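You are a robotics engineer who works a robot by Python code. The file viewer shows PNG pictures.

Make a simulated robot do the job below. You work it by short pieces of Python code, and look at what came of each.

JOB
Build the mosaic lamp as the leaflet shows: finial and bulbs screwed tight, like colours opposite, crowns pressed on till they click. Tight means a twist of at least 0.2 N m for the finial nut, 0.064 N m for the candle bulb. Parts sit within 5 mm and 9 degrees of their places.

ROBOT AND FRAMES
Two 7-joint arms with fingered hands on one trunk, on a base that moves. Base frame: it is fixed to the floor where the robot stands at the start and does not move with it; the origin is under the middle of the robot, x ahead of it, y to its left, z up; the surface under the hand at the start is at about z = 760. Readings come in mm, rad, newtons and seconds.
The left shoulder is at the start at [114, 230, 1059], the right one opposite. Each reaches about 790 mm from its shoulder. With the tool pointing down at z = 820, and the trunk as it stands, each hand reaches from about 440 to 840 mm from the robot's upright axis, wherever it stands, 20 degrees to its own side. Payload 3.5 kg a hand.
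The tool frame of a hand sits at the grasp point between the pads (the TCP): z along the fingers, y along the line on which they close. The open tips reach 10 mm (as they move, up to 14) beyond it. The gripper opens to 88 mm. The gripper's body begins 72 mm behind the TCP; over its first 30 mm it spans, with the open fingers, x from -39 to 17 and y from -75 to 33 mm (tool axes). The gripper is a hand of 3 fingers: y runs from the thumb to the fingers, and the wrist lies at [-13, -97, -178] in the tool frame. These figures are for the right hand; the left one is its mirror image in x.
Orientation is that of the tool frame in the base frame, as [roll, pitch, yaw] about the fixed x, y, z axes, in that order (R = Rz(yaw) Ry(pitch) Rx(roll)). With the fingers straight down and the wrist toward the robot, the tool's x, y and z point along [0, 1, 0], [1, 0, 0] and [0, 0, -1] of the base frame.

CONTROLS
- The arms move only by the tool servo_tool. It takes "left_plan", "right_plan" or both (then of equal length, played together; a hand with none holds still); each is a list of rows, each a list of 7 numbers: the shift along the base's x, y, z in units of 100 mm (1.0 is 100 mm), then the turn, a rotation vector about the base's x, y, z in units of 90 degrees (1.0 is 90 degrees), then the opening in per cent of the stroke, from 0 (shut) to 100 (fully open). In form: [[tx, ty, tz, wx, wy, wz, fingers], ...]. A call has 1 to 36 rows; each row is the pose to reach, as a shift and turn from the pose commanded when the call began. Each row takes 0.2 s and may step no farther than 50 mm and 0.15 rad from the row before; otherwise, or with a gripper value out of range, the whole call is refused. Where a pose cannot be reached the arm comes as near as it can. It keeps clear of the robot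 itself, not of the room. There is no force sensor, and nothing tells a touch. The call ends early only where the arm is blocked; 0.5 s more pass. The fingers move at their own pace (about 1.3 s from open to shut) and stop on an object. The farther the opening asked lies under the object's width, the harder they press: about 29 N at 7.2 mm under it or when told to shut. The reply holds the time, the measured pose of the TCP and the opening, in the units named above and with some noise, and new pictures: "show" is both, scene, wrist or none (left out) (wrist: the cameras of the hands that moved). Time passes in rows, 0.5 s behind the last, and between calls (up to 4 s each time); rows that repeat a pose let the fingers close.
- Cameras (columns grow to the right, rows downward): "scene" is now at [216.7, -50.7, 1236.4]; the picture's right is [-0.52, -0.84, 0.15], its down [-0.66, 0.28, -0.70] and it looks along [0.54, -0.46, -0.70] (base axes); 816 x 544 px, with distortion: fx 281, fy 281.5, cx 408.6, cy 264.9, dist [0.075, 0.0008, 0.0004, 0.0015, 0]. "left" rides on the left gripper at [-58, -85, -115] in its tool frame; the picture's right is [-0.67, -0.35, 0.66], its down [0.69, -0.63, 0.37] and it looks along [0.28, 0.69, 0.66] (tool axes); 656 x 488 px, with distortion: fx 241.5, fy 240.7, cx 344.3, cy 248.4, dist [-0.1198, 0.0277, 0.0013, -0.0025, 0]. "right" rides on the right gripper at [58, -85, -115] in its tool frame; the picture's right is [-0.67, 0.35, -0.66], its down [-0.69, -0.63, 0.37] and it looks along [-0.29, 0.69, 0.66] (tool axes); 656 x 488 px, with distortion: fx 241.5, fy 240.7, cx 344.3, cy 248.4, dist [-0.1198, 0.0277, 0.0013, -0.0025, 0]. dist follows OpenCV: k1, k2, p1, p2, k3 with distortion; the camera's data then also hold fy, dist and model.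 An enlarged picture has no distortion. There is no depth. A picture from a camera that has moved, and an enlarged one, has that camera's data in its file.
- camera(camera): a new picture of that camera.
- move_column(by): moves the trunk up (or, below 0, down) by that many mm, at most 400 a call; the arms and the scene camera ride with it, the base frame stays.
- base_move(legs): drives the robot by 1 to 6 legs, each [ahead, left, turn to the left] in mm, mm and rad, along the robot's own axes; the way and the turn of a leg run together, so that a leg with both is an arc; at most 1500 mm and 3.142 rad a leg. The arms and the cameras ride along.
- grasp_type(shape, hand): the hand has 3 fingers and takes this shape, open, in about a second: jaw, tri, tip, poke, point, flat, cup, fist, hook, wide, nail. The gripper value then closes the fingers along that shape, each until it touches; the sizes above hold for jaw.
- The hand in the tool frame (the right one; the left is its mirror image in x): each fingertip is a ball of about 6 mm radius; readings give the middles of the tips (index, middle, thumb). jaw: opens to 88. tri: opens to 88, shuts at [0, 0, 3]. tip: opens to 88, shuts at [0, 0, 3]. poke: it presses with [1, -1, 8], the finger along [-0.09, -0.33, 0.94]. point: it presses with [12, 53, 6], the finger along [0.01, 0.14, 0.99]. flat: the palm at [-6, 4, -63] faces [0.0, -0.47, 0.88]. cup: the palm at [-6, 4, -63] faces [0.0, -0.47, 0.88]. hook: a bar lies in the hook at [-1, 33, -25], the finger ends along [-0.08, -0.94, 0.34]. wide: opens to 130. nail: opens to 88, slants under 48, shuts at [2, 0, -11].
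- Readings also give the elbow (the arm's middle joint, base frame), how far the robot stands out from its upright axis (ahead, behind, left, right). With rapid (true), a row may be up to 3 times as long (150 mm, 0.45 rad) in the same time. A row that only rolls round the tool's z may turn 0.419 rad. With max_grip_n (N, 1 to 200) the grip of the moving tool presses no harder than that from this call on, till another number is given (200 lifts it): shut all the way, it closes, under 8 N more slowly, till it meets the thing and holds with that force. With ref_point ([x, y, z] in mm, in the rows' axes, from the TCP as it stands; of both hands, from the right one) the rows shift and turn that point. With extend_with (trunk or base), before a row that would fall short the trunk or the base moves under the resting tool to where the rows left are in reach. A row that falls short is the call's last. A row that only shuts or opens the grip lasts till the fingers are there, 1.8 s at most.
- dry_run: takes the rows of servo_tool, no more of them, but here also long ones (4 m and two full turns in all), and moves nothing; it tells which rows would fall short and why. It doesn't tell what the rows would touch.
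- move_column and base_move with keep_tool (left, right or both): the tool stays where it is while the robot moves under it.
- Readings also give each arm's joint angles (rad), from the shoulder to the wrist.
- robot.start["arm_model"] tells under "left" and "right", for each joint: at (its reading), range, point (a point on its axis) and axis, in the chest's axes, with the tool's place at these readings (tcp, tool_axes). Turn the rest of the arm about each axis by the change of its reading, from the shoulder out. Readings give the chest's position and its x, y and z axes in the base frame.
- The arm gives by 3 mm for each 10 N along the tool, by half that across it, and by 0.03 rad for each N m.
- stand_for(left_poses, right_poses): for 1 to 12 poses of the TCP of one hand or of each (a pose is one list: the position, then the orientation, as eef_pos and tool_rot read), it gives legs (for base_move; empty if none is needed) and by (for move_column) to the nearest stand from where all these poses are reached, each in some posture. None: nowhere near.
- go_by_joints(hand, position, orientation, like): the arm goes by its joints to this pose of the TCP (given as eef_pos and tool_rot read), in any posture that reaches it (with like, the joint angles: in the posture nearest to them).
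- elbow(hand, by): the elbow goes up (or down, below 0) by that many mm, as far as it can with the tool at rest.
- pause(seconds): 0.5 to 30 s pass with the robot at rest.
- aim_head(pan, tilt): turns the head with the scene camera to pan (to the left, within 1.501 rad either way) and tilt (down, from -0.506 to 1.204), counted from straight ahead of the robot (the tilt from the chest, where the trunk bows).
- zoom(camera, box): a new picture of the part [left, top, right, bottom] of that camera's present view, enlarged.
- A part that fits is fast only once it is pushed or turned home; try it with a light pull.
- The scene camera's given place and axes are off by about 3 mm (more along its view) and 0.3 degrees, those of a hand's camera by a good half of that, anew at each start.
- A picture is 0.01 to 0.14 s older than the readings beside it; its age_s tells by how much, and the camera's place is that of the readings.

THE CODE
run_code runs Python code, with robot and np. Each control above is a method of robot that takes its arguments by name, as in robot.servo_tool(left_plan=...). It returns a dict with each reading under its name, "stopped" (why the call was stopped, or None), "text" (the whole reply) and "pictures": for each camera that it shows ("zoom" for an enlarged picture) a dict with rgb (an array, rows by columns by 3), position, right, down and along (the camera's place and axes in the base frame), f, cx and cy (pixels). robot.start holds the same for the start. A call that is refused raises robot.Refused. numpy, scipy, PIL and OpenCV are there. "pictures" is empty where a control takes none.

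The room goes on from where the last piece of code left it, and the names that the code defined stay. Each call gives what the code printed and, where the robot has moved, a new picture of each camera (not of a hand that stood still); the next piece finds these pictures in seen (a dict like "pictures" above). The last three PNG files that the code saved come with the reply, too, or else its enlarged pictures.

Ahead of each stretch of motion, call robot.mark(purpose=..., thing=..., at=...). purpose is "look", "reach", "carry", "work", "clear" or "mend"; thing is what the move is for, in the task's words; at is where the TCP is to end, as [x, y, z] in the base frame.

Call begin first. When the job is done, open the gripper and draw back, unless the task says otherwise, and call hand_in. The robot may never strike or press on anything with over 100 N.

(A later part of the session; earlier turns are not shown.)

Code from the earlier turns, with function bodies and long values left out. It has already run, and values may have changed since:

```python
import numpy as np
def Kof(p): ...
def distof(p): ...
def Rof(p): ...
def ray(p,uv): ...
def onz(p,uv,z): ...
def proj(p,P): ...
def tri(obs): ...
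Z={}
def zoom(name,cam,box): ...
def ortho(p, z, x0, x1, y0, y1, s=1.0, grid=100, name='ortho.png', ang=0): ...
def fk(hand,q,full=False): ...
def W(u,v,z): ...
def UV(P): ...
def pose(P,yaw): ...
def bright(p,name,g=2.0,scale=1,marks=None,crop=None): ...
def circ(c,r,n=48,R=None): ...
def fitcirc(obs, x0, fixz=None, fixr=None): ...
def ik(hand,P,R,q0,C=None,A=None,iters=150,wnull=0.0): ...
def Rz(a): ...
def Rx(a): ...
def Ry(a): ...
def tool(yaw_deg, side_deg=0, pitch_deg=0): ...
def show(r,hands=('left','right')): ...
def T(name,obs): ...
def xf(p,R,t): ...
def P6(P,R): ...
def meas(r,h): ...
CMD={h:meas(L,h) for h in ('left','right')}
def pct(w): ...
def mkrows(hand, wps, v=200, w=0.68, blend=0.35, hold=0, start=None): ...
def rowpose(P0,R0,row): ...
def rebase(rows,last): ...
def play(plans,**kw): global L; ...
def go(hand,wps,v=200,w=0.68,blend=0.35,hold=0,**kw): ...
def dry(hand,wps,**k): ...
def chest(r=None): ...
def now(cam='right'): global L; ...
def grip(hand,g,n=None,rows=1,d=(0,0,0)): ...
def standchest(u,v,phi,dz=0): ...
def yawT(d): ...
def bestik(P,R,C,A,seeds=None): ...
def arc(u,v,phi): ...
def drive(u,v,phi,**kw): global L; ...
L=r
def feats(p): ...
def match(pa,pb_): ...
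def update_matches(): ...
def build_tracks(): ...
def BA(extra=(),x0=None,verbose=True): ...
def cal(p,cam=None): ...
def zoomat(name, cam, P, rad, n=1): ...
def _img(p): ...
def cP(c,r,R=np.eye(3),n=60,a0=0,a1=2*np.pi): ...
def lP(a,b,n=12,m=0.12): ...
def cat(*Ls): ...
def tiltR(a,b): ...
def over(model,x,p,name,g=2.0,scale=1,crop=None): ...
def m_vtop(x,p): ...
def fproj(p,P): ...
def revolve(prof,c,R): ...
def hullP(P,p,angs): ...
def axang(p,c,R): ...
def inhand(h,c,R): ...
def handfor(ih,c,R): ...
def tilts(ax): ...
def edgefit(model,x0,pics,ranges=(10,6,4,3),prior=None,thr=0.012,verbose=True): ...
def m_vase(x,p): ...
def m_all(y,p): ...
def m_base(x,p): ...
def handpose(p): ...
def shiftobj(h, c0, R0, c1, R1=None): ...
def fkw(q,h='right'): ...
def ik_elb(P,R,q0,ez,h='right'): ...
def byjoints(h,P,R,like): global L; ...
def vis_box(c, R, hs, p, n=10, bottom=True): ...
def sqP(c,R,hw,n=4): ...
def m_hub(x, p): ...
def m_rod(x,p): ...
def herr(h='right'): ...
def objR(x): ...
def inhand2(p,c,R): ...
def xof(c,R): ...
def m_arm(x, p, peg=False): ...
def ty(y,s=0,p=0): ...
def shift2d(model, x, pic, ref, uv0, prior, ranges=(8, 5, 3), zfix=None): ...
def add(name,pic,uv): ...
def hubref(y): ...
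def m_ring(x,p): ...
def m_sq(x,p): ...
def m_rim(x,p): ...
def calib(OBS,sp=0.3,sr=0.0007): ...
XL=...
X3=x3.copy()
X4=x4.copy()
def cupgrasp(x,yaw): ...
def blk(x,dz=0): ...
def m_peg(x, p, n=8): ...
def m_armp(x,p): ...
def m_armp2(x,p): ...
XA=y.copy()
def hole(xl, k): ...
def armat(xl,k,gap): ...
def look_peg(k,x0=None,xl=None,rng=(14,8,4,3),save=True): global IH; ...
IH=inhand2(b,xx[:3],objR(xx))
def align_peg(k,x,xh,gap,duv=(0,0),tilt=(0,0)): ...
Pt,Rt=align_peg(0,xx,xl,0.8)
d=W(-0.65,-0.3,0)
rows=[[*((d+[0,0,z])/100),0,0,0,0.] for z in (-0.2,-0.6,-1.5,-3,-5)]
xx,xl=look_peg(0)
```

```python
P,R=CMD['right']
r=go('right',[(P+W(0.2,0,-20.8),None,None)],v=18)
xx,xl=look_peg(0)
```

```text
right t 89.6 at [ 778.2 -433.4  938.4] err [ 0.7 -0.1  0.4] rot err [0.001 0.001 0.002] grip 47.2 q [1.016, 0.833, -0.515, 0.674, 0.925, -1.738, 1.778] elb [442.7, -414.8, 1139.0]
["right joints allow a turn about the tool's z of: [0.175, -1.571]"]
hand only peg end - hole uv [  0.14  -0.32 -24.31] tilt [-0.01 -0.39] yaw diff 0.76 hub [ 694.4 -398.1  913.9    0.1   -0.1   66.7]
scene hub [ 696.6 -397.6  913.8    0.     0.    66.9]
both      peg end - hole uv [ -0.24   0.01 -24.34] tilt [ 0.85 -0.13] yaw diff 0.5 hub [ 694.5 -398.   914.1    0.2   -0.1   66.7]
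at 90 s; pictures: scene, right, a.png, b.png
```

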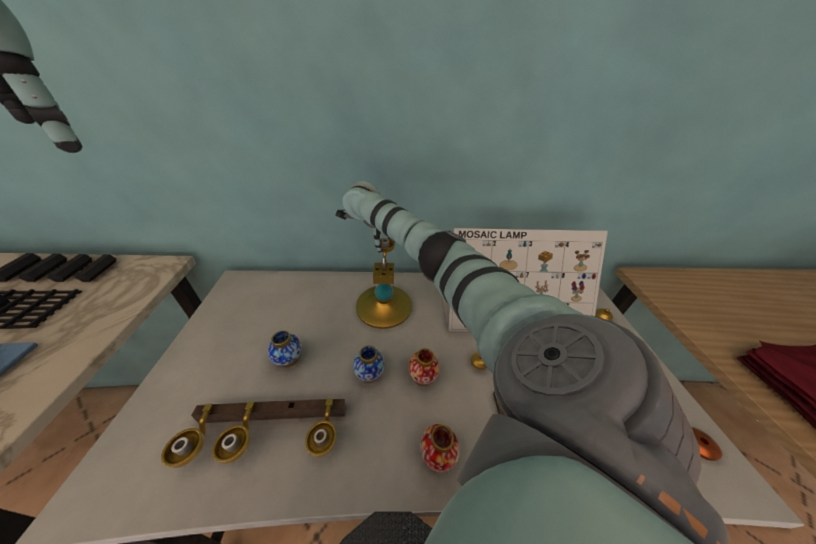

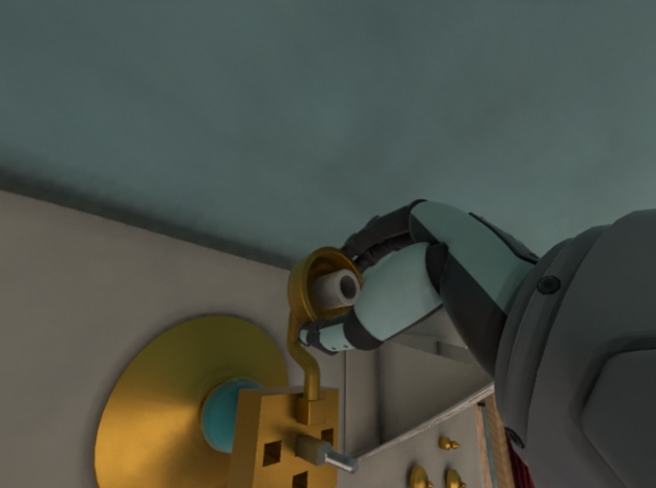

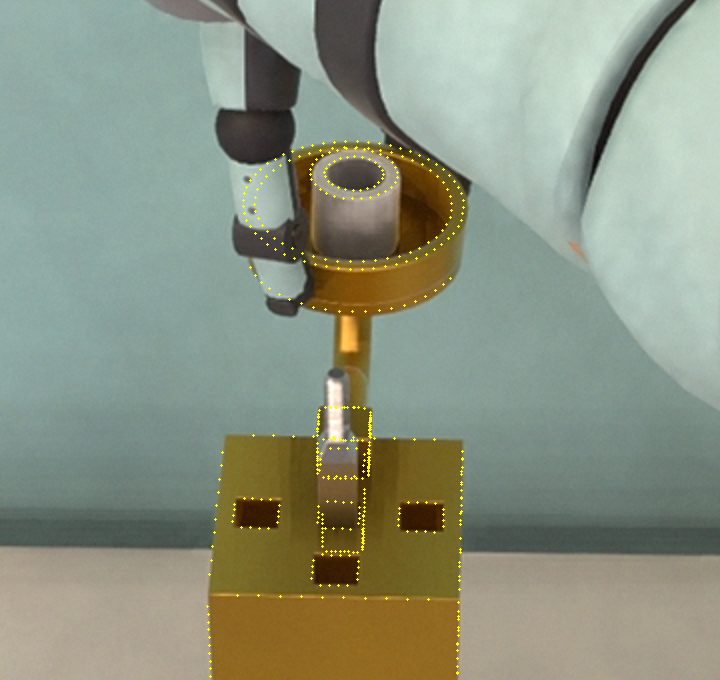

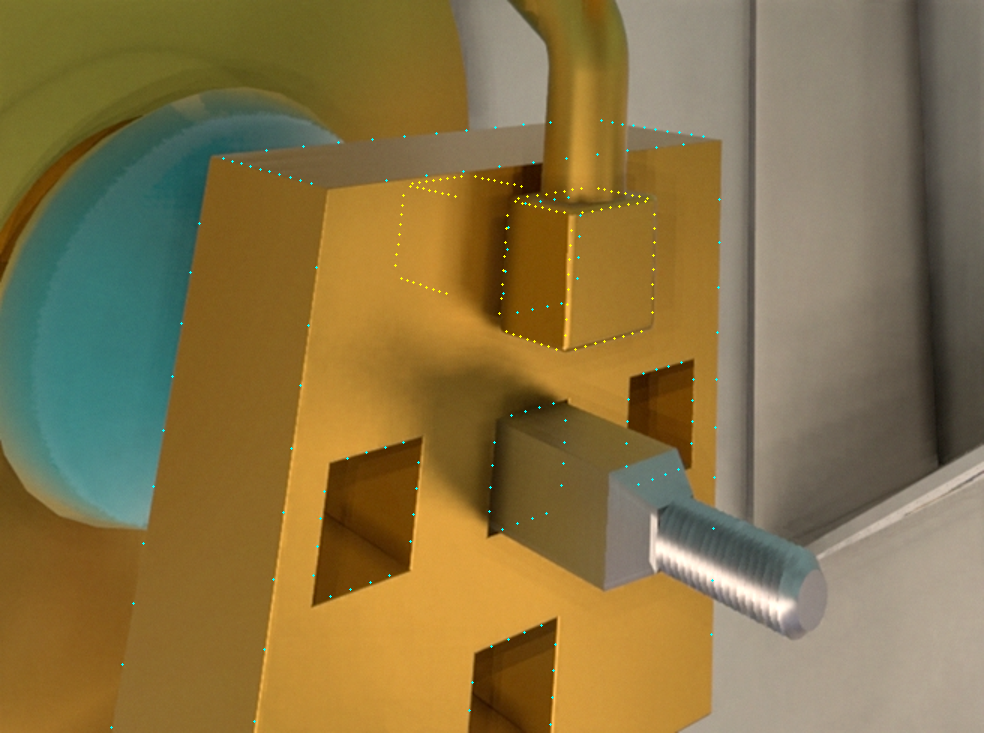

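```python
def ok(hand,wps,**k):
    rows=mkrows(hand,wps,**k)
    if len(rows)>36: rows=[rows[int(round(i))] for i in np.linspace(0,len(rows)-1,36)]
    t=robot.dry_run(**{hand+'_plan':rows})['text']
    if 'every row is in reach' not in t: print('DRY:',t.split('\n')[0]);return False
    return True
def mark(p,thing,at): robot.mark(purpose=p,thing=thing,at=[float(v) for v in at])
ARMS=[]
for i in range(4):
    x=np.r_[X3[:6],XA[6:]];x[:3]+=(X3[:3]-X4[:3])*[1,1,0]*(2-i);ARMS.append(x)
P,R=CMD['right'];c=ARMS[0][:3]
wp1=[(P+W(-3,0,50),None,None,120)]
wp2=[(W(800,-60,1015),ty(0),78),(W(560,140,990),ty(90),80),(c+[0,0,45],ty(130),80)]
if ok('right',wp1+wp2+[(c-[0,0,14],None,None)]):
    mark('clear','arm',wp1[0][0]);r=grip('right',77)
    r=go('right',wp1)
    mark('reach','arm for the left hole',c-[0,0,13]);r=go('right',wp2,v=220)
    b=zoomat('b','right',c+W(35,0,-18),62)
    xx=edgefit(m_arm,ARMS[0][:16],[b],ranges=(14,8,4,3),prior=[3,3,1,1,1,2]+[0]*10);over(m_arm,xx,b,'b.png')
```

```text
right t 90.7 at [ 777.8 -433.4  938.9] err [ 0.3 -0.1  0.9] rot err [0.002 0.002 0.002] grip 69.8 q [1.018, 0.833, -0.513, 0.67, 0.925, -1.738, 1.777] elb [440.1, -415.0, 1137.8]
["right joints allow a turn about the tool's z of: [0.175, -1.571]"]
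right t 91.8 at [ 774.2 -431.4  986.5] err [-0.6  0.8 -1.5] rot err [0.003 0.003 0.   ] grip 68.9 q [1.025, 0.881, -0.442, 0.803, 0.993, -1.927, 1.831] elb [439.5, -429.5, 1150.6]
["right joints allow a turn about the tool's z of: [0.175, -1.571]"]
right t 97.3 at [473.7  72.7 877.5] err [ 1.6  0.8 -0.7] rot err [-0.006  0.001 -0.   ] grip 72.1 q [0.941, 0.279, -0.724, 1.204, 1.585, -1.403, -0.332] elb [395.3, -277.7, 1044.4]
["right joints allow a turn about the tool's z of: [1.92, -0.698]"]
fit [472.78  72.03 831.77  -0.84  -2.16 -22.84  -9.27  27.81  24.84  10.99   7.33  70.14 -24.02   6.16  11.98  13.23] sd [0.09 0.2  0.36 0.34 0.32 0.26] inl 154 / 201 med 0.45
at 97 s; pictures: scene, right, b.png
```

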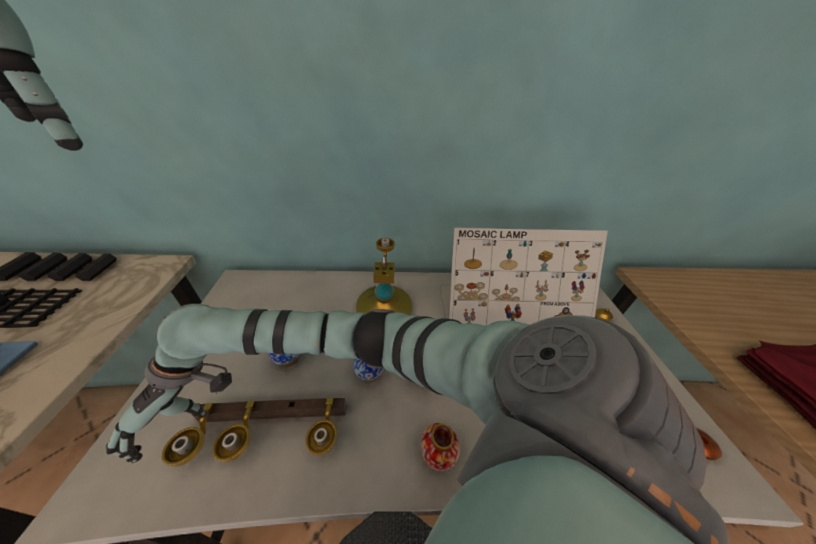

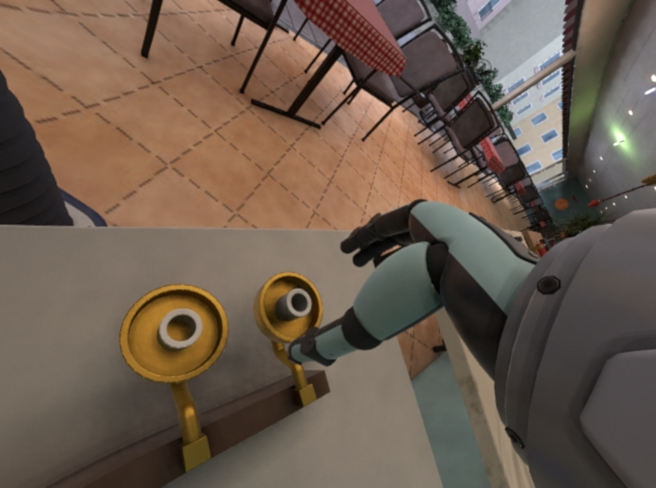

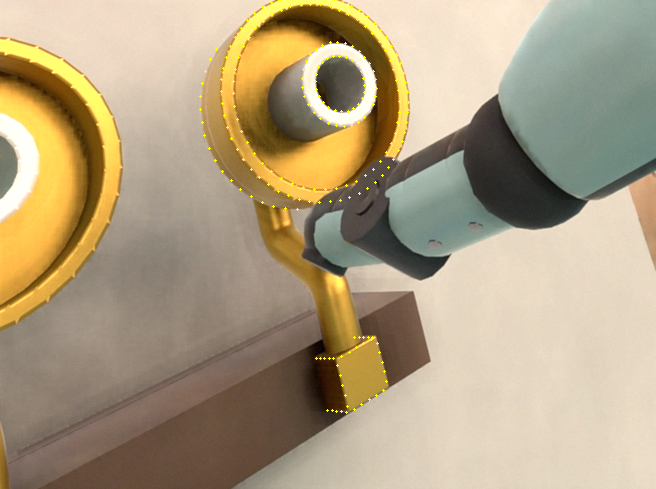

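```python
def rel(pic,G,Rg):
    P,R=handpose(pic);Pc,Rc=CMD['right'];return np.array(G)+(Pc-P),Rg@R.T@Rc
def pick_arm(x,pic,yaw):
    G,Rg=rel(pic,*cupgrasp(x,yaw))
    go('right',[(G+[0,0,22],Rg,78),(G+[0,0,0.3],None,76,70)],v=130)
    grip('right',0,n=14)
    b=zoomat('b','right',x[:3]+W(35,0,-18),62)
    x=edgefit(m_arm,x[:16],[b],ranges=(14,8,4,3),prior=[3,3,3,3,3,5]+[0]*10)
    return x,b
def lift_arm(x):
    global IH
    pv=blk(x,-24);Pt,Rt=shiftobj('right',pv,tiltR(x[3],x[4]),pv+[0,0,1])
    go('right',[(Pt,Rt,None,15),(Pt+[0,0,22],None,None,35),(Pt+[0,0,45],None,None,70)],w=0.15)
    x0=np.r_[x[:6],XA[6:]];x0[:3]+=[0,0,48];x0[3:5]=0
    b=zoomat('b','right',x0[:3]+W(35,0,-22),68)
    x=edgefit(m_armp,x0,[b],ranges=(18,12,8,4,3),prior=[3,3,3,5,5,5]+[0]*12);over(m_armp,x,b,'b.png')
    IH=inhand2(b,x[:3],objR(x));return x
xx,b=pick_arm(xx,b,130)
mark('carry','arm for the left hole',W(795,-13,937))
xx=lift_arm(xx)
```

```text
right t 99.3 at [470.6  74.  820.1] err [-0.8  0.2 -1.1] rot err [-0.002  0.005  0.002] grip 68.3 q [0.89, 0.211, -0.744, 1.066, 1.489, -1.271, -0.496] elb [371.6, -266.8, 1029.6]
["right joints allow a turn about the tool's z of: [1.745, -0.524]"]
right t 100.9 at [470.6  73.8 820.2] err [-0.8  0.  -1. ] rot err [-0.002  0.005  0.002] grip 48.4 q [0.888, 0.211, -0.742, 1.068, 1.491, -1.272, -0.496] elb [374.0, -267.3, 1033.5]
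["right joints allow a turn about the tool's z of: [1.745, -0.524]"]
fit [473.77  73.12 833.55  -0.58  -1.8  -23.56  -9.27  27.81  24.84  10.99   7.33  70.14 -24.02   6.16  11.98  13.23] sd [0.12 0.29 0.35 0.36 0.37 0.35] inl 119 / 167 med 0.5
right t 103.0 at [474.   72.9 869.7] err [ 1.5 -0.5  0.1] rot err [-0.001 -0.004  0.001] grip 47.3 q [0.932, 0.267, -0.723, 1.185, 1.569, -1.377, -0.365] elb [391.3, -275.8, 1043.7]
["right joints allow a turn about the tool's z of: [1.92, -0.698]"]
fit [476.4   71.85 882.48  -0.74   2.2  -23.06  -9.27  27.81  24.84  10.99   7.33  70.14 -24.02   6.16  11.98  13.23   4.98  36.55] sd [0.12 0.27 0.3  0.28 0.27 0.29] inl 230 / 289 med 0.48
at 103 s; pictures: scene, right, b.png
```

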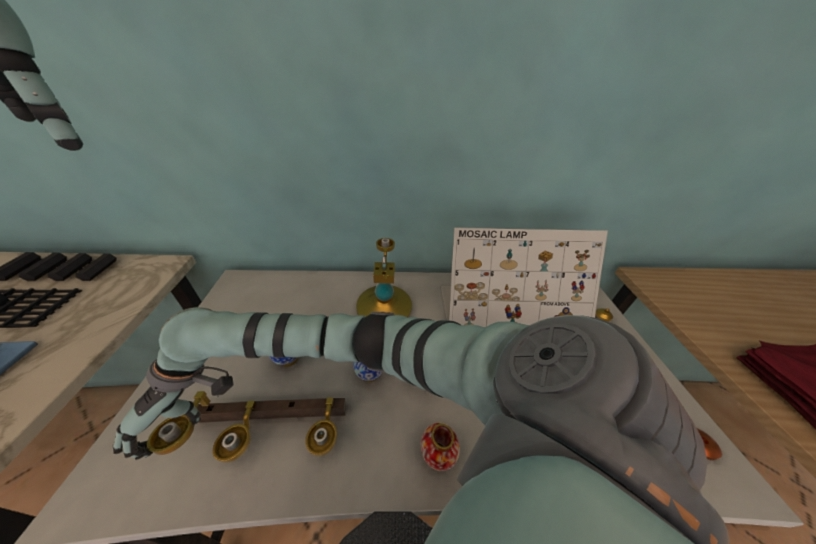

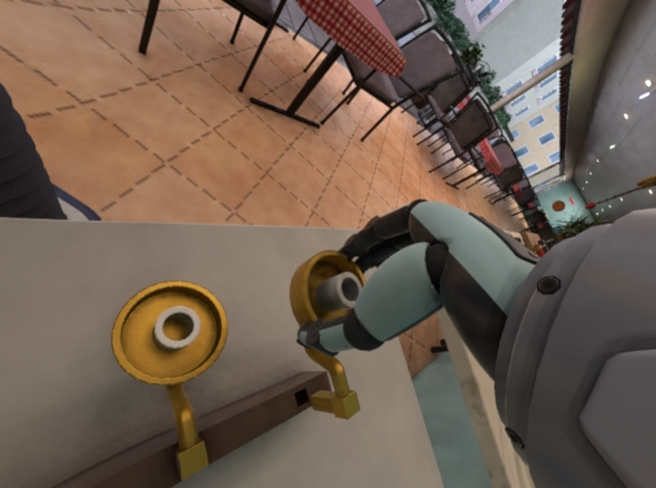

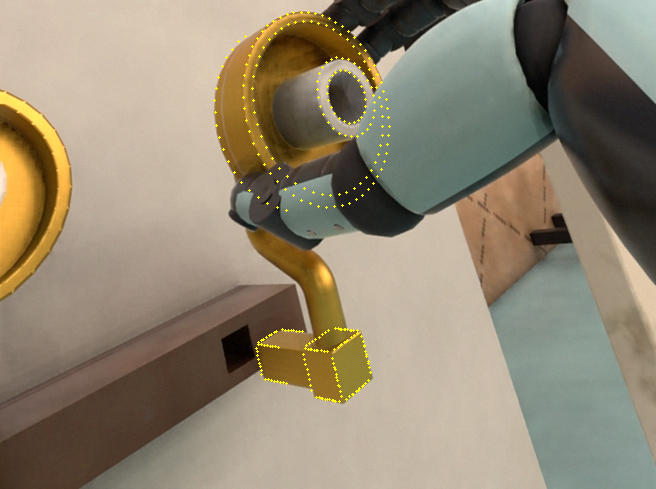

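```python
XL[:3]=[696.0,-397.5,913.9]
c1,R1=armat(XL,1,10);Pt,Rt=handfor(IH,c1,R1);print(UV(Pt).round(1))
wp=[(W(560,170,985),ty(95),None),(Pt+W(-10,30,28),Rt,None),(Pt,Rt,None,70)]
if ok('right',wp+[(Pt-[0,0,35],None,None)]):
    r=go('right',wp,v=220)
    xx,xl=look_peg(1)
```

```text
[795.  -11.  972.5]
right t 107.2 at [ 730.2 -312.4  972.3] err [-1.2 -0.5 -0.2] rot err [ 0.002 -0.003 -0.004] grip 47.6 q [0.7, 1.014, -0.37, 1.408, 1.227, -1.388, 0.784] elb [400.4, -503.6, 1112.0]
["right joints allow a turn about the tool's z of: [1.92, -1.222]"]
hand only peg end - hole uv [-1.78  1.85  6.95] tilt [2.56 1.2 ] yaw diff -0.21 hub [ 696.6 -397.5  914.9    0.1    0.1   66.7]
scene hub [ 696.6 -397.7  913.9    0.    -0.    66.9]
both      peg end - hole uv [-1.84  1.97  6.87] tilt [2.92 1.27] yaw diff 0.13 hub [ 696.6 -397.4  915.     0.2    0.2   66.7]
at 107 s; pictures: scene, right, a.png, b.png
```

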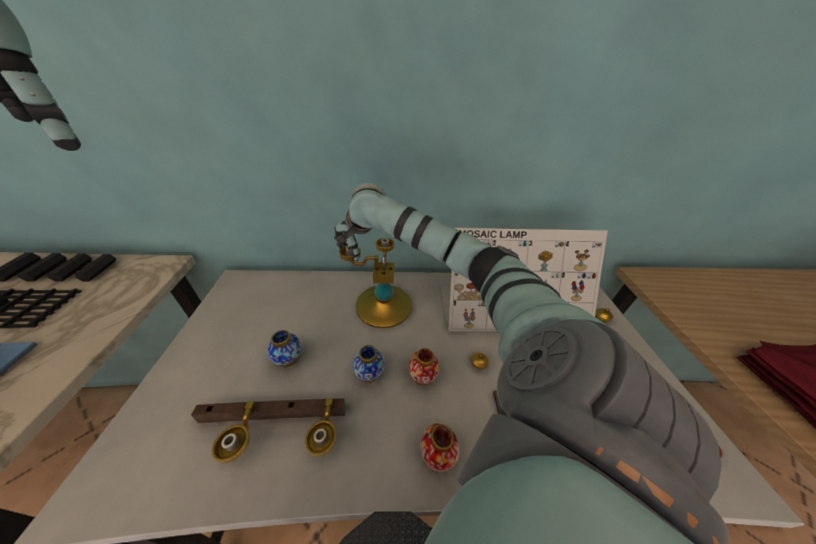

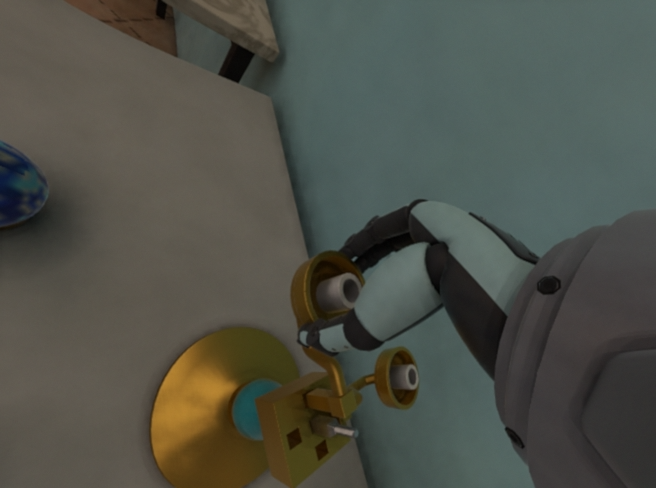

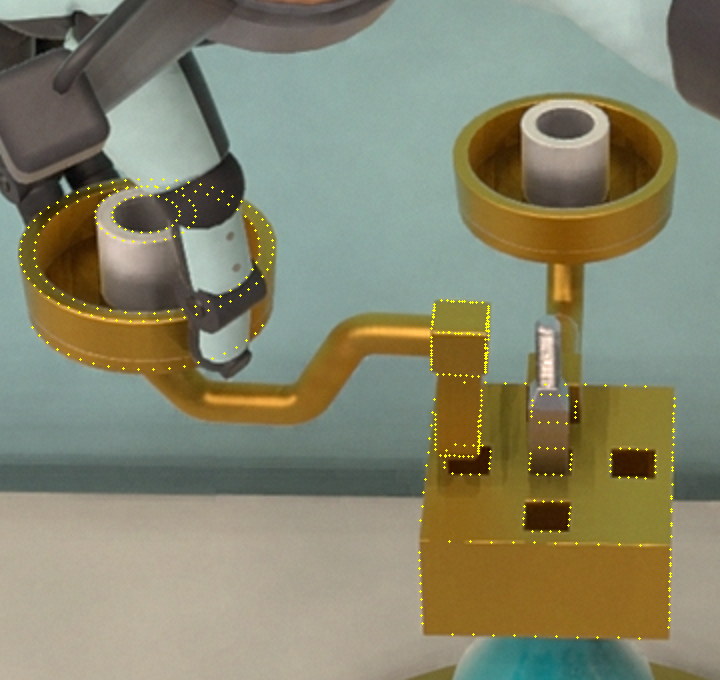

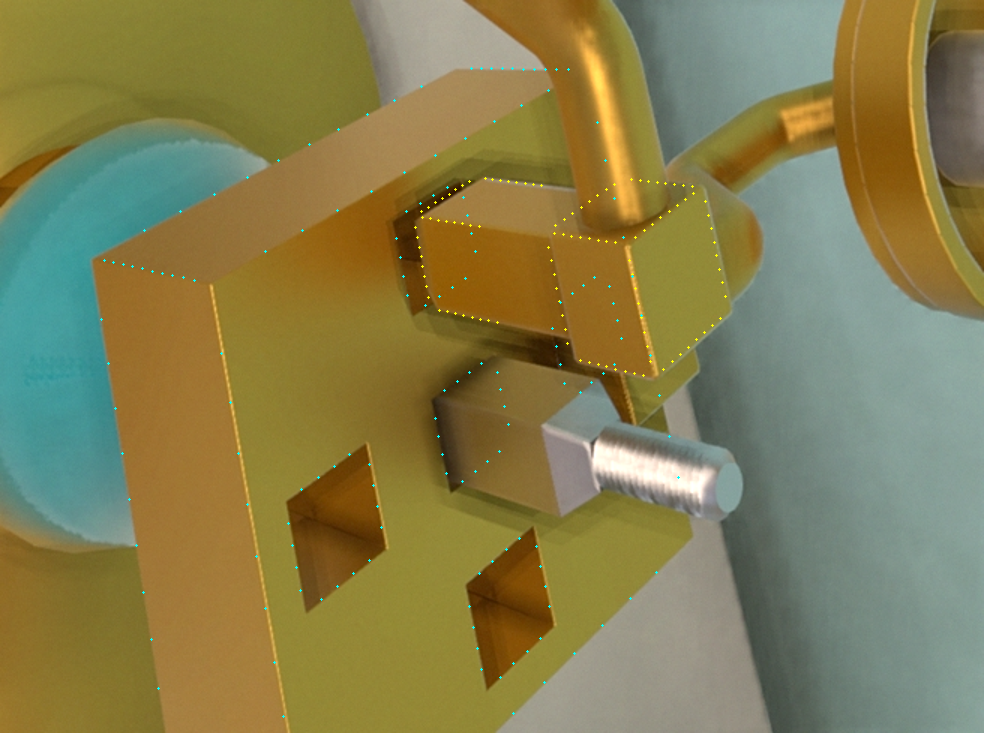

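```python
def pegoff(k,x,xh): return blk(x,-x[17])-hole(xh,k)[0]
def insert_start(k,x,xh):
    for it in range(4):
        d=pegoff(k,x,xh)
        if d[2]<3.5 and np.abs(UV(d)[:2]).max()<0.8 and np.abs(x[3:5]).max()<1.2: break
        Pt,Rt=align_peg(k,x,xh,1.6)
        go('right',[(Pt,Rt,None)],v=20,w=0.12)
        x,xh=look_peg(k,save=False)
    else:
        print('not aligned');return x,xh
    d=pegoff(k,x,xh);g=d[2]
    rows=[[-d[0]/100,-d[1]/100,z/100,0,0,0,0.] for z in (-0.2,-g*0.5,-g,-g-1.5,-g-4)]
    play({'right':rows})
    return look_peg(k)
xx,xl=insert_start(1,xx,xl)
```

```text
right t 108.8 at [ 730.9 -313.8  964.5] err [-0.5 -1.9  0.1] rot err [ 0.008  0.001 -0.002] grip 47.6 q [0.695, 1.005, -0.394, 1.421, 1.168, -1.389, 0.801] elb [401.2, -501.1, 1109.0]
["right joints allow a turn about the tool's z of: [1.92, -1.222]"]
hand only peg end - hole uv [ 0.17 -0.65  0.99] tilt [-0.42 -0.75] yaw diff -0.77 hub [ 696.5 -397.9  914.2    0.1    0.1   66.6]
scene hub [ 696.5 -397.6  913.9    0.     0.    66.9]
both      peg end - hole uv [ 0.14 -0.61  0.99] tilt [-0.31 -0.7 ] yaw diff -0.68 hub [ 696.5 -397.9  914.2    0.3    0.2   66.6]
right t 110.3 at [ 731.1 -312.1  960.3] err [-0.4 -0.8  0.9] rot err [ 0.008  0.001 -0.002] grip 47.6 q [0.693, 0.997, -0.398, 1.415, 1.157, -1.379, 0.799] elb [397.2, -498.2, 1105.3]
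["right joints allow a turn about the tool's z of: [1.92, -1.222]"]
hand only peg end - hole uv [-0.35  0.31 -2.19] tilt [-0.72 -1.01] yaw diff 0.15 hub [ 695.6 -397.7  914.3    0.1    0.1   66.5]
scene hub [ 696.9 -397.6  913.9    0.     0.    66.9]
both      peg end - hole uv [-0.21  0.24 -2.36] tilt [-0.71 -1.08] yaw diff 0.13 hub [ 695.6 -397.6  914.5    0.3    0.2   66.5]
at 110 s; pictures: scene, right, a.png, b.png
```

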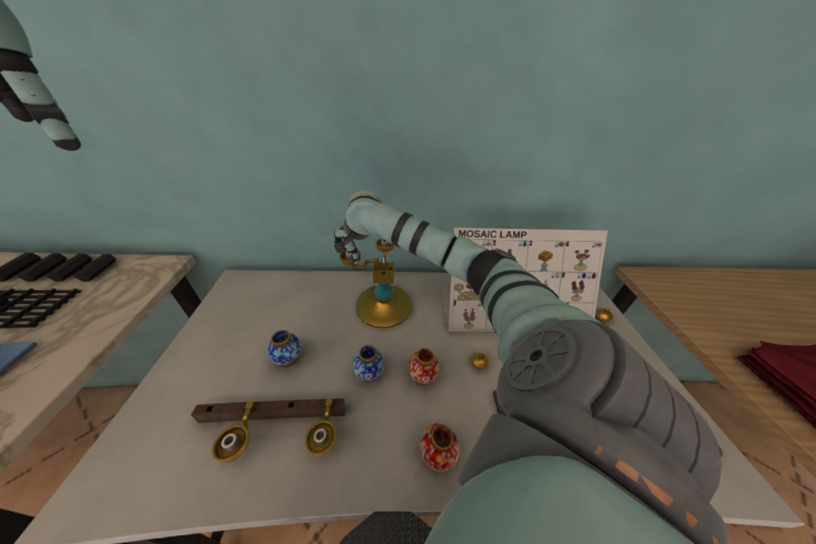

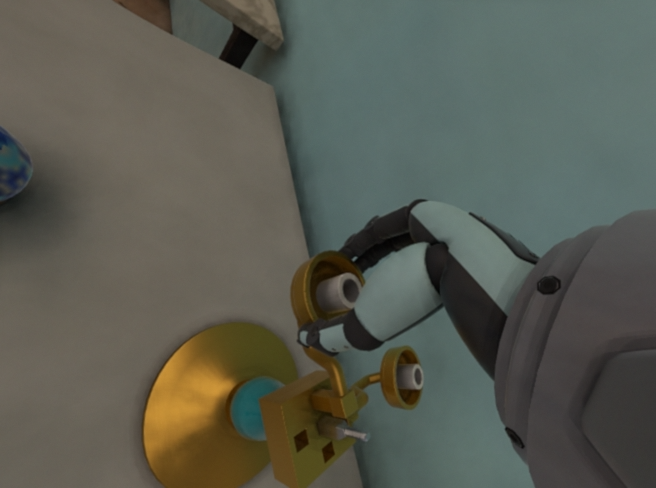

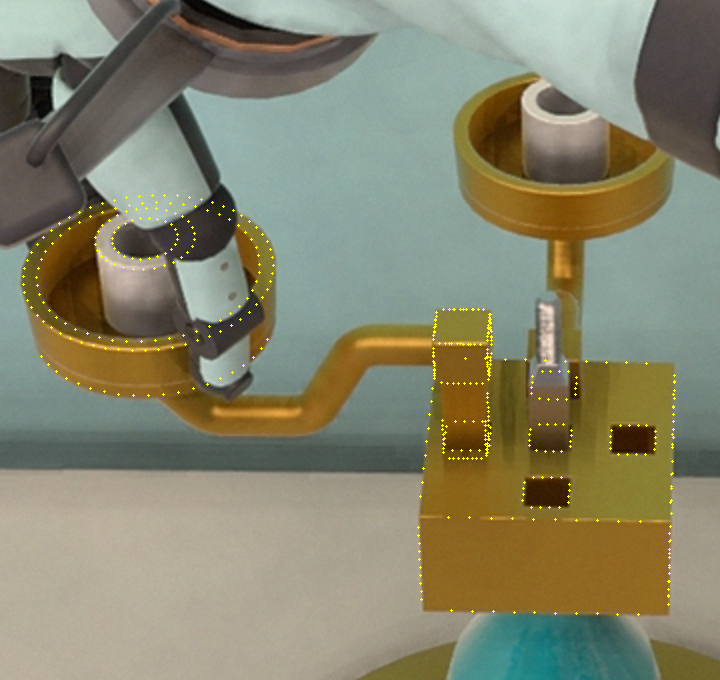

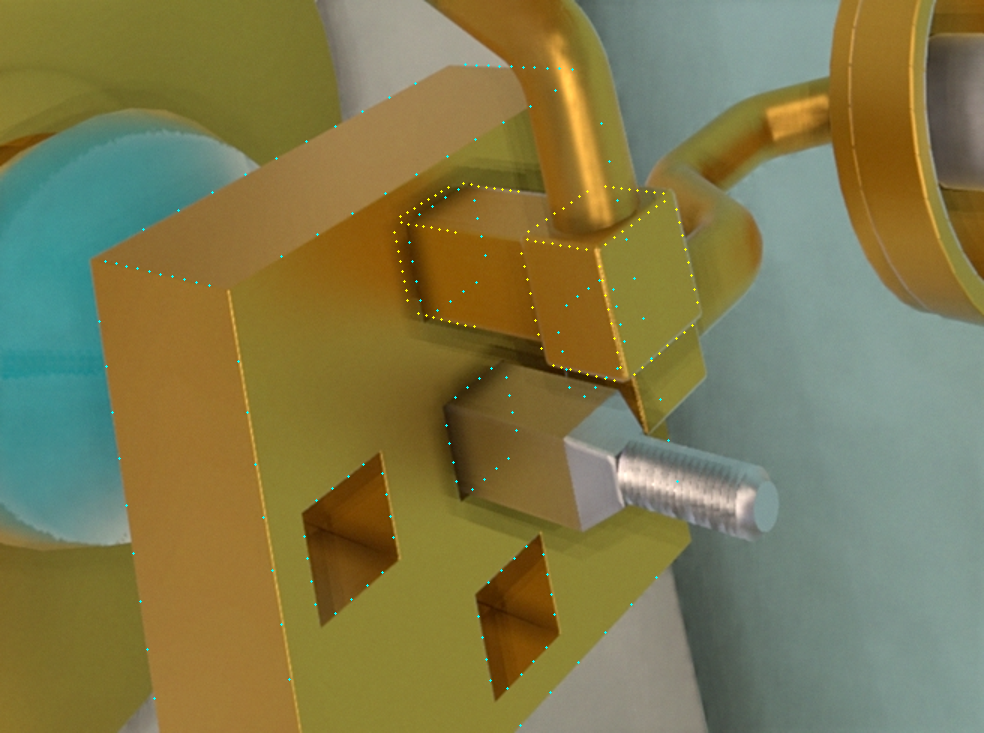

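```python
def push_home(k,x,xh):
    pe=blk(x,-x[17]);d=pegoff(k,x,xh)
    Pt,Rt=shiftobj('right',pe,tiltR(*(0.8*x[3:5])),pe-[d[0]*.5,d[1]*.5,3])
    go('right',[(Pt,Rt,None,10),(Pt-[0,0,24.7+d[2]-3],None,None,18)],w=0.06)
    return look_peg(k)
xx,xl=push_home(1,xx,xl)
```

```text
right t 112.4 at [ 732.1 -312.   938.3] err [-0.2 -0.   1. ] rot err [-0.001 -0.     0.002] grip 47.6 q [0.677, 0.972, -0.407, 1.375, 1.133, -1.328, 0.766] elb [395.7, -495.7, 1100.2]
["right joints allow a turn about the tool's z of: [1.92, -1.222]"]
hand only peg end - hole uv [ -0.55  -0.31 -23.97] tilt [-0.15 -0.11] yaw diff -0.45 hub [ 697.6 -398.4  914.1    0.1    0.1   66.6]
scene hub [ 697.  -397.4  913.9    0.    -0.    66.9]
both      peg end - hole uv [ -0.43  -0.49 -24.16] tilt [-0.17 -0.03] yaw diff -0.51 hub [ 697.5 -398.3  914.3    0.2    0.3   66.6]
at 112 s; pictures: scene, right, a.png, b.png
```

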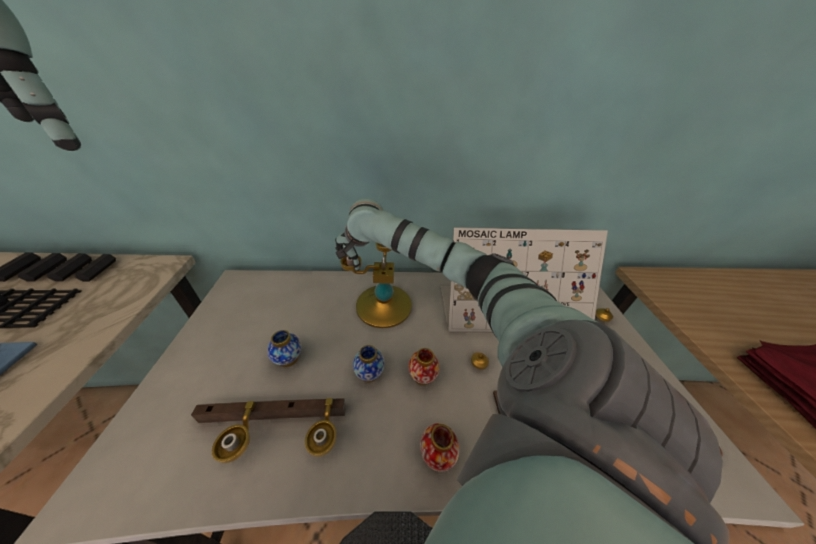

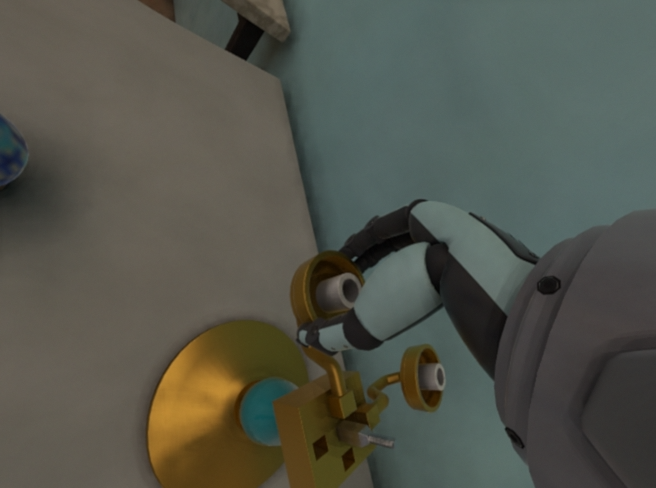

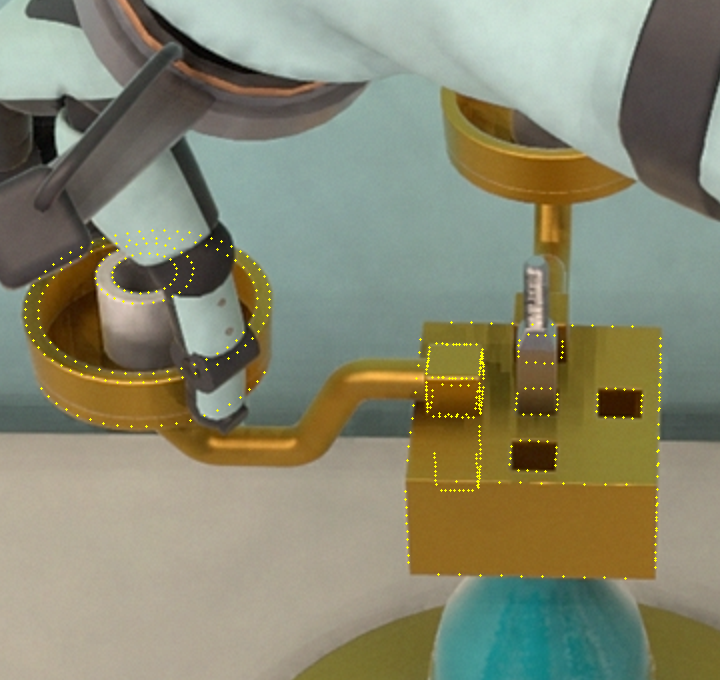

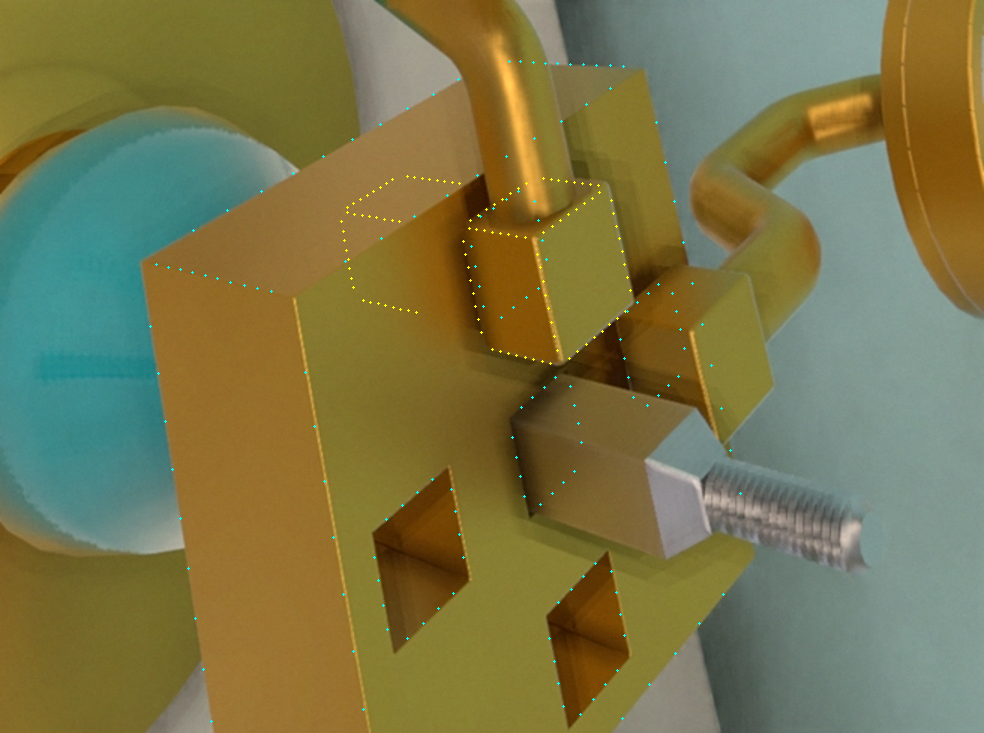

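```python
def goto_arm(i,yaw,vias,what):
    P,R=CMD['right'];c=ARMS[i][:3]
    wp1=[(P+[0,0,50],None,None,120)]
    wp2=vias+[(c+[0,0,45],ty(yaw),80)]
    if not ok('right',wp1+wp2+[(c-[0,0,14],None,None)]): return None,None
    mark('clear','arm',wp1[0][0]);grip('right',77);go('right',wp1)
    mark('reach',what,c-[0,0,13]);go('right',wp2,v=220)
    b=zoomat('b','right',c+W(35,0,-18),62)
    x=edgefit(m_arm,ARMS[i][:16],[b],ranges=(14,8,4,3),prior=[3,3,1,1,1,2]+[0]*10);over(m_arm,x,b,'b.png')
    return x,b
xx,b=goto_arm(3,-40,[(W(640,0,990),ty(5),80)],'arm for the right hole')
```

```text
DRY: right hand would fall short: row 12, 13, 14, 15, 16, 17 (row 12: the arm would meet the robot's body; short by 14.0 mm and 0.052 rad; the last pose is in reach with the trunk moved by 50.0 mm; with extend_with the robot looks for a place from which the rows are in reach)
at 112 s; pictures: scene
```

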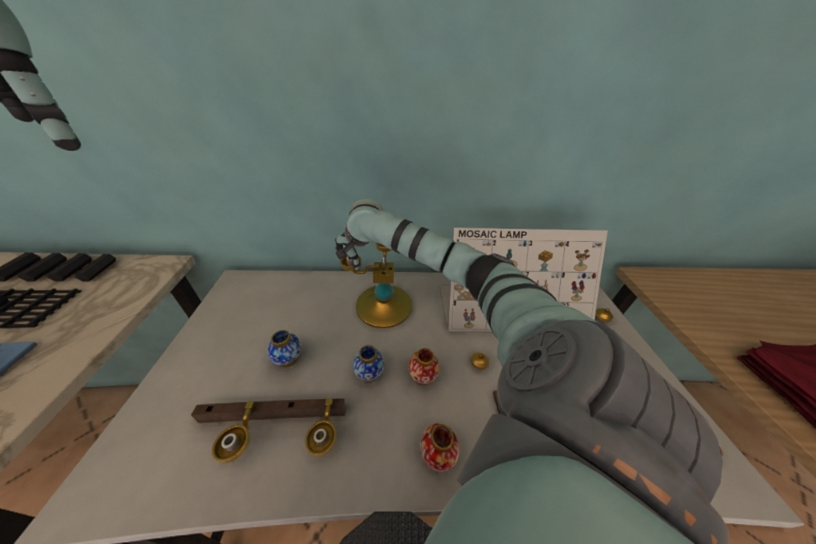

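```python
P,R=CMD['right']
for i in (1,3):
    for yaw in (-40,-33,-25):
        c=ARMS[i][:3];print(i,yaw,ok('right',[(P+[0,0,50],None,None),(W(640,0,990),ty(5),80),(c+[0,0,45],ty(yaw),80),(c-[0,0,14],None,None)]))
```

```text
DRY: right hand would fall short: row 14, 15, 16, 17 (row 14: the arm would meet the robot's body; short by 32.0 mm and 0.087 rad; the last pose is in reach with the trunk moved by -50.0 mm; with extend_with the robot looks for a place from which the rows are in reach)
1 -40 False
DRY: right hand would fall short: row 14, 15, 16, 17 (row 14: the arm would meet the robot's body; short by 23.0 mm and 0.052 rad; another posture of the arm reaches the last pose; with extend_with the robot looks for a place from which the rows are in reach)
1 -33 False
DRY: right hand would fall short: row 14, 15, 16, 17 (row 14: the arm would meet the robot's body; short by 8.0 mm and 0.017 rad; another posture of the arm reaches the last pose; with extend_with the robot looks for a place from which the rows are in reach)
1 -25 False
DRY: right hand would fall short: row 11, 12, 13, 14, 15, 16 (row 11: the arm would meet the robot's body; short by 12.0 mm and 0.035 rad; the last pose is in reach with the trunk moved by 50.0 mm; with extend_with the robot looks for a place from which the rows are in reach)
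3 -40 False
DRY: right hand would fall short: row 12, 13, 14, 15 (row 12: the arm would meet the robot's body; short by 29.0 mm and 0.07 rad; another posture of the arm reaches the last pose; with extend_with the robot looks for a place from which the rows are in reach)
3 -33 False
DRY: right hand would fall short: row 13, 14 (row 13: the arm would meet the robot's body; short by 28.0 mm and 0.052 rad; another posture of the arm reaches the last pose; with extend_with the robot looks for a place from which the rows are in reach)
3 -25 False
at 112 s; pictures: scene
```

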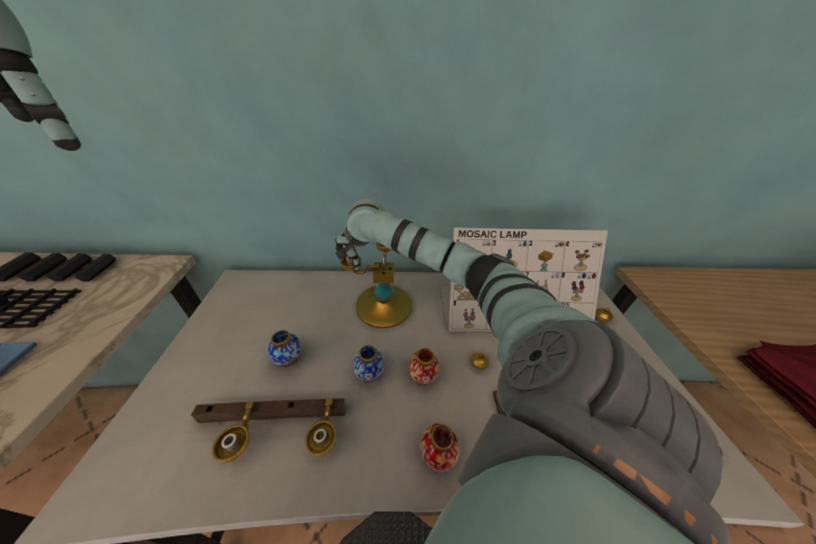

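```python
P,R=CMD['right'];c=ARMS[3][:3]
wp1=[(P+[0,0,50],None,None,120)];wp2=[(W(680,0,990),ty(10),80),(W(520,5,930),ty(-38),80)]
if ok('right',wp1+wp2):
    mark('clear','arm',wp1[0][0]);grip('right',77);go('right',wp1)
    mark('reach','arm for the right hole',c-[0,0,13]);go('right',wp2,v=220)
    print(ok('right',[(c+[0,0,45],ty(-38),80),(c-[0,0,14],None,None)]), UV(L['right_elbow']))
```

```text
DRY: right hand would fall short: row 13, 14 (row 13: the arm would meet the robot's body; short by 19.0 mm and 0.087 rad; the last pose is in reach with the trunk moved by -50.0 mm; with extend_with the robot looks for a place from which the rows are in reach)
at 112 s; pictures: scene
```

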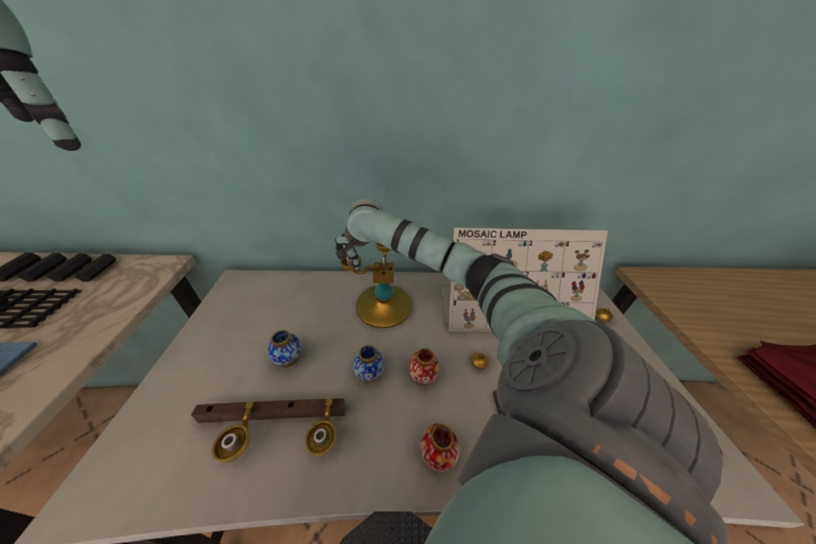

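```python
P,R=CMD['right'];c=ARMS[3][:3]
for yaw in (200,210):
    wp=[(P+[0,0,50],None,None),(W(600,0,990),ty(120),80),(c+[0,0,45],ty(yaw),80),(c-[0,0,14],None,None),(c+[0,0,45],None,None),(W(520,-60,990),ty(yaw-100),None),(W(660,-170,1010),ty(yaw-200),None),(W(790,-215,1000),ty(yaw-270),None),(W(793,-193,937),None,None)]
    print(yaw,ok('right',wp))
```

```text
200 True
210 True
at 112 s; pictures: scene
```

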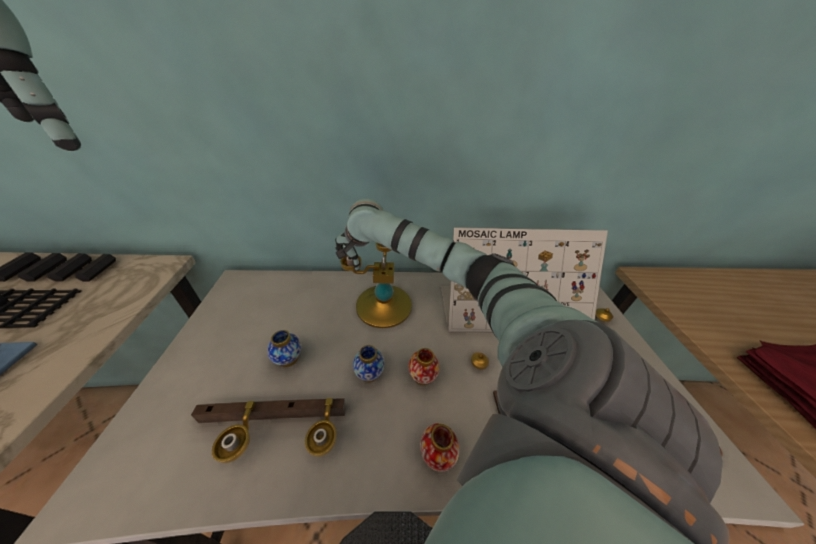

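```python
xx,b=goto_arm(3,206,[(W(600,0,990),ty(120),80)],'arm for the right hole')
```

```text
right t 113.7 at [ 731.8 -311.7  938.3] err [-0.5  0.3  1. ] rot err [-0.001 -0.     0.   ] grip 69.8 q [0.677, 0.972, -0.407, 1.374, 1.131, -1.328, 0.766] elb [394.9, -492.0, 1098.2]
["right joints allow a turn about the tool's z of: [1.92, -1.222]"]
right t 115.0 at [ 732.6 -313.2  987.9] err [ 0.3 -1.2  0.6] rot err [-0.001 -0.     0.   ] grip 69.9 q [0.733, 1.026, -0.382, 1.424, 1.234, -1.452, 0.808] elb [402.8, -498.2, 1118.7]
["right joints allow a turn about the tool's z of: [1.92, -1.222]"]
right t 121.0 at [ 380.5 -147.8  878.1] err [ 0.6  1.3 -0.1] rot err [ 0.003  0.002 -0.003] grip 71.6 q [0.756, 0.67, -0.838, 1.74, 2.407, -2.253, -0.899] elb [399.4, -407.1, 1046.1]
["right joints allow a turn about the tool's z of: [3.316, -2.793]"]
fit [ 379.77 -149.19  832.18   -0.97   -1.72  -22.51   -9.27   27.81   24.84   10.99    7.33   70.14  -24.02    6.16   11.98   13.23] sd [0.17 0.13 0.36 0.46 0.38 0.19] inl 168 / 213 med 0.5
at 121 s; pictures: scene, right, b.png
```

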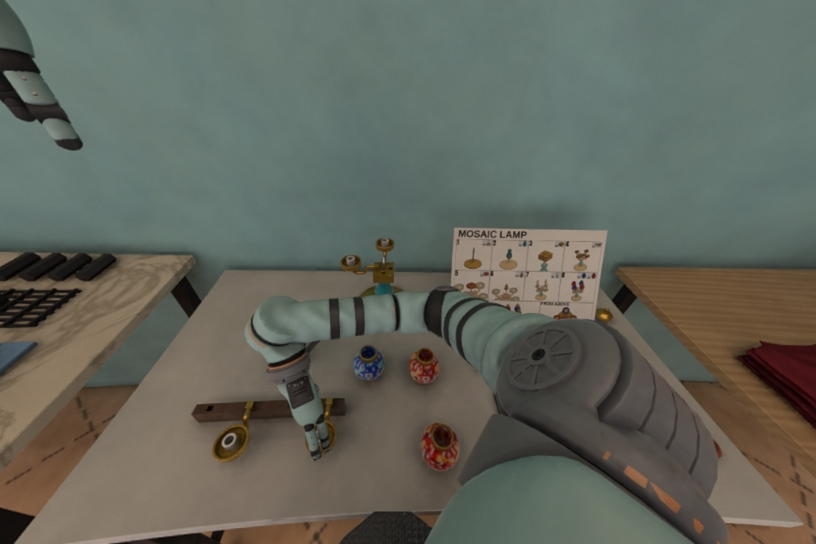

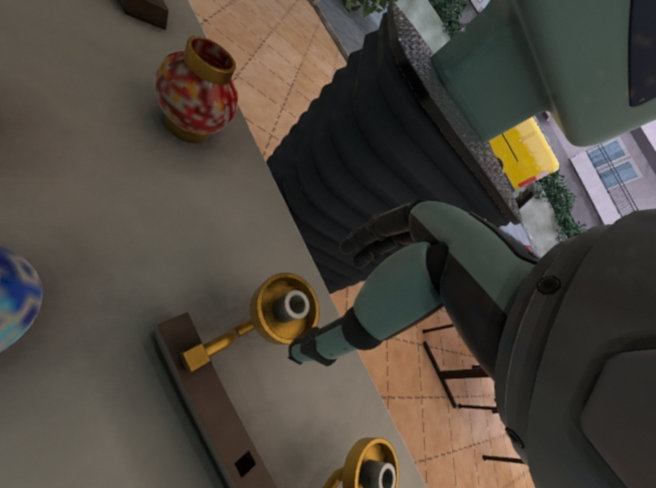

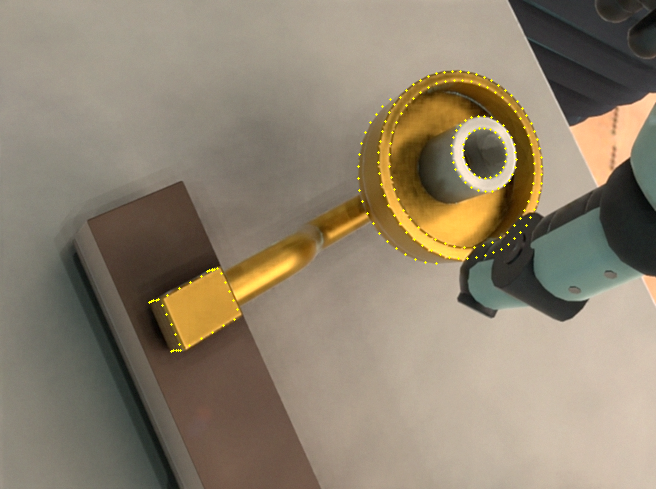

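```python
_=zoomat('r_red2','right',[277,-353,805],62)
xx,b=pick_arm(xx,b,206)
_=zoomat('r_red2b','right',[277,-353,805],62);bright(Z['r_red2b'],'a.png')
mark('carry','arm for the right hole',W(793,-193,937))
xx=lift_arm(xx)
```

```text
right t 122.3 at [ 379.5 -150.   819.9] err [-0.4  0.1 -1. ] rot err [ 0.     0.006 -0.002] grip 65.5 q [0.66, 0.572, -0.822, 1.616, 2.227, -2.265, -0.997] elb [371.4, -395.5, 1015.7]
["right joints allow a turn about the tool's z of: [2.793, -2.793]"]
right t 123.7 at [ 379.8 -149.9  820.1] err [-0.1  0.2 -0.8] rot err [-0.002  0.005 -0.002] grip 47.4 q [0.66, 0.574, -0.822, 1.618, 2.225, -2.265, -0.997] elb [371.4, -395.5, 1015.7]
["right joints allow a turn about the tool's z of: [2.793, -2.793]"]
fit [ 379.78 -148.9   831.61   -1.16   -2.1   -22.3    -9.27   27.81   24.84   10.99    7.33   70.14  -24.02    6.16   11.98   13.23] sd [0.18 0.13 0.27 0.6  0.41 0.22] inl 129 / 185 med 0.55
right t 125.8 at [ 381.2 -150.5  869.6] err [-0.   0.3 -0.2] rot err [ 0.002  0.003 -0.002] grip 46.9 q [0.733, 0.658, -0.824, 1.714, 2.398, -2.274, -0.915] elb [391.5, -407.1, 1041.2]
["right joints allow a turn about the tool's z of: [3.316, -2.793]"]
fit [ 382.25 -152.22  882.39    1.2     0.45  -23.11   -9.27   27.81   24.84   10.99    7.33   70.14  -24.02    6.16   11.98   13.23    4.98   36.55] sd [0.14 0.12 0.21 0.29 0.21 0.15] inl 211 / 297 med 0.5
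at 126 s; pictures: scene, right, a.png, b.png
```

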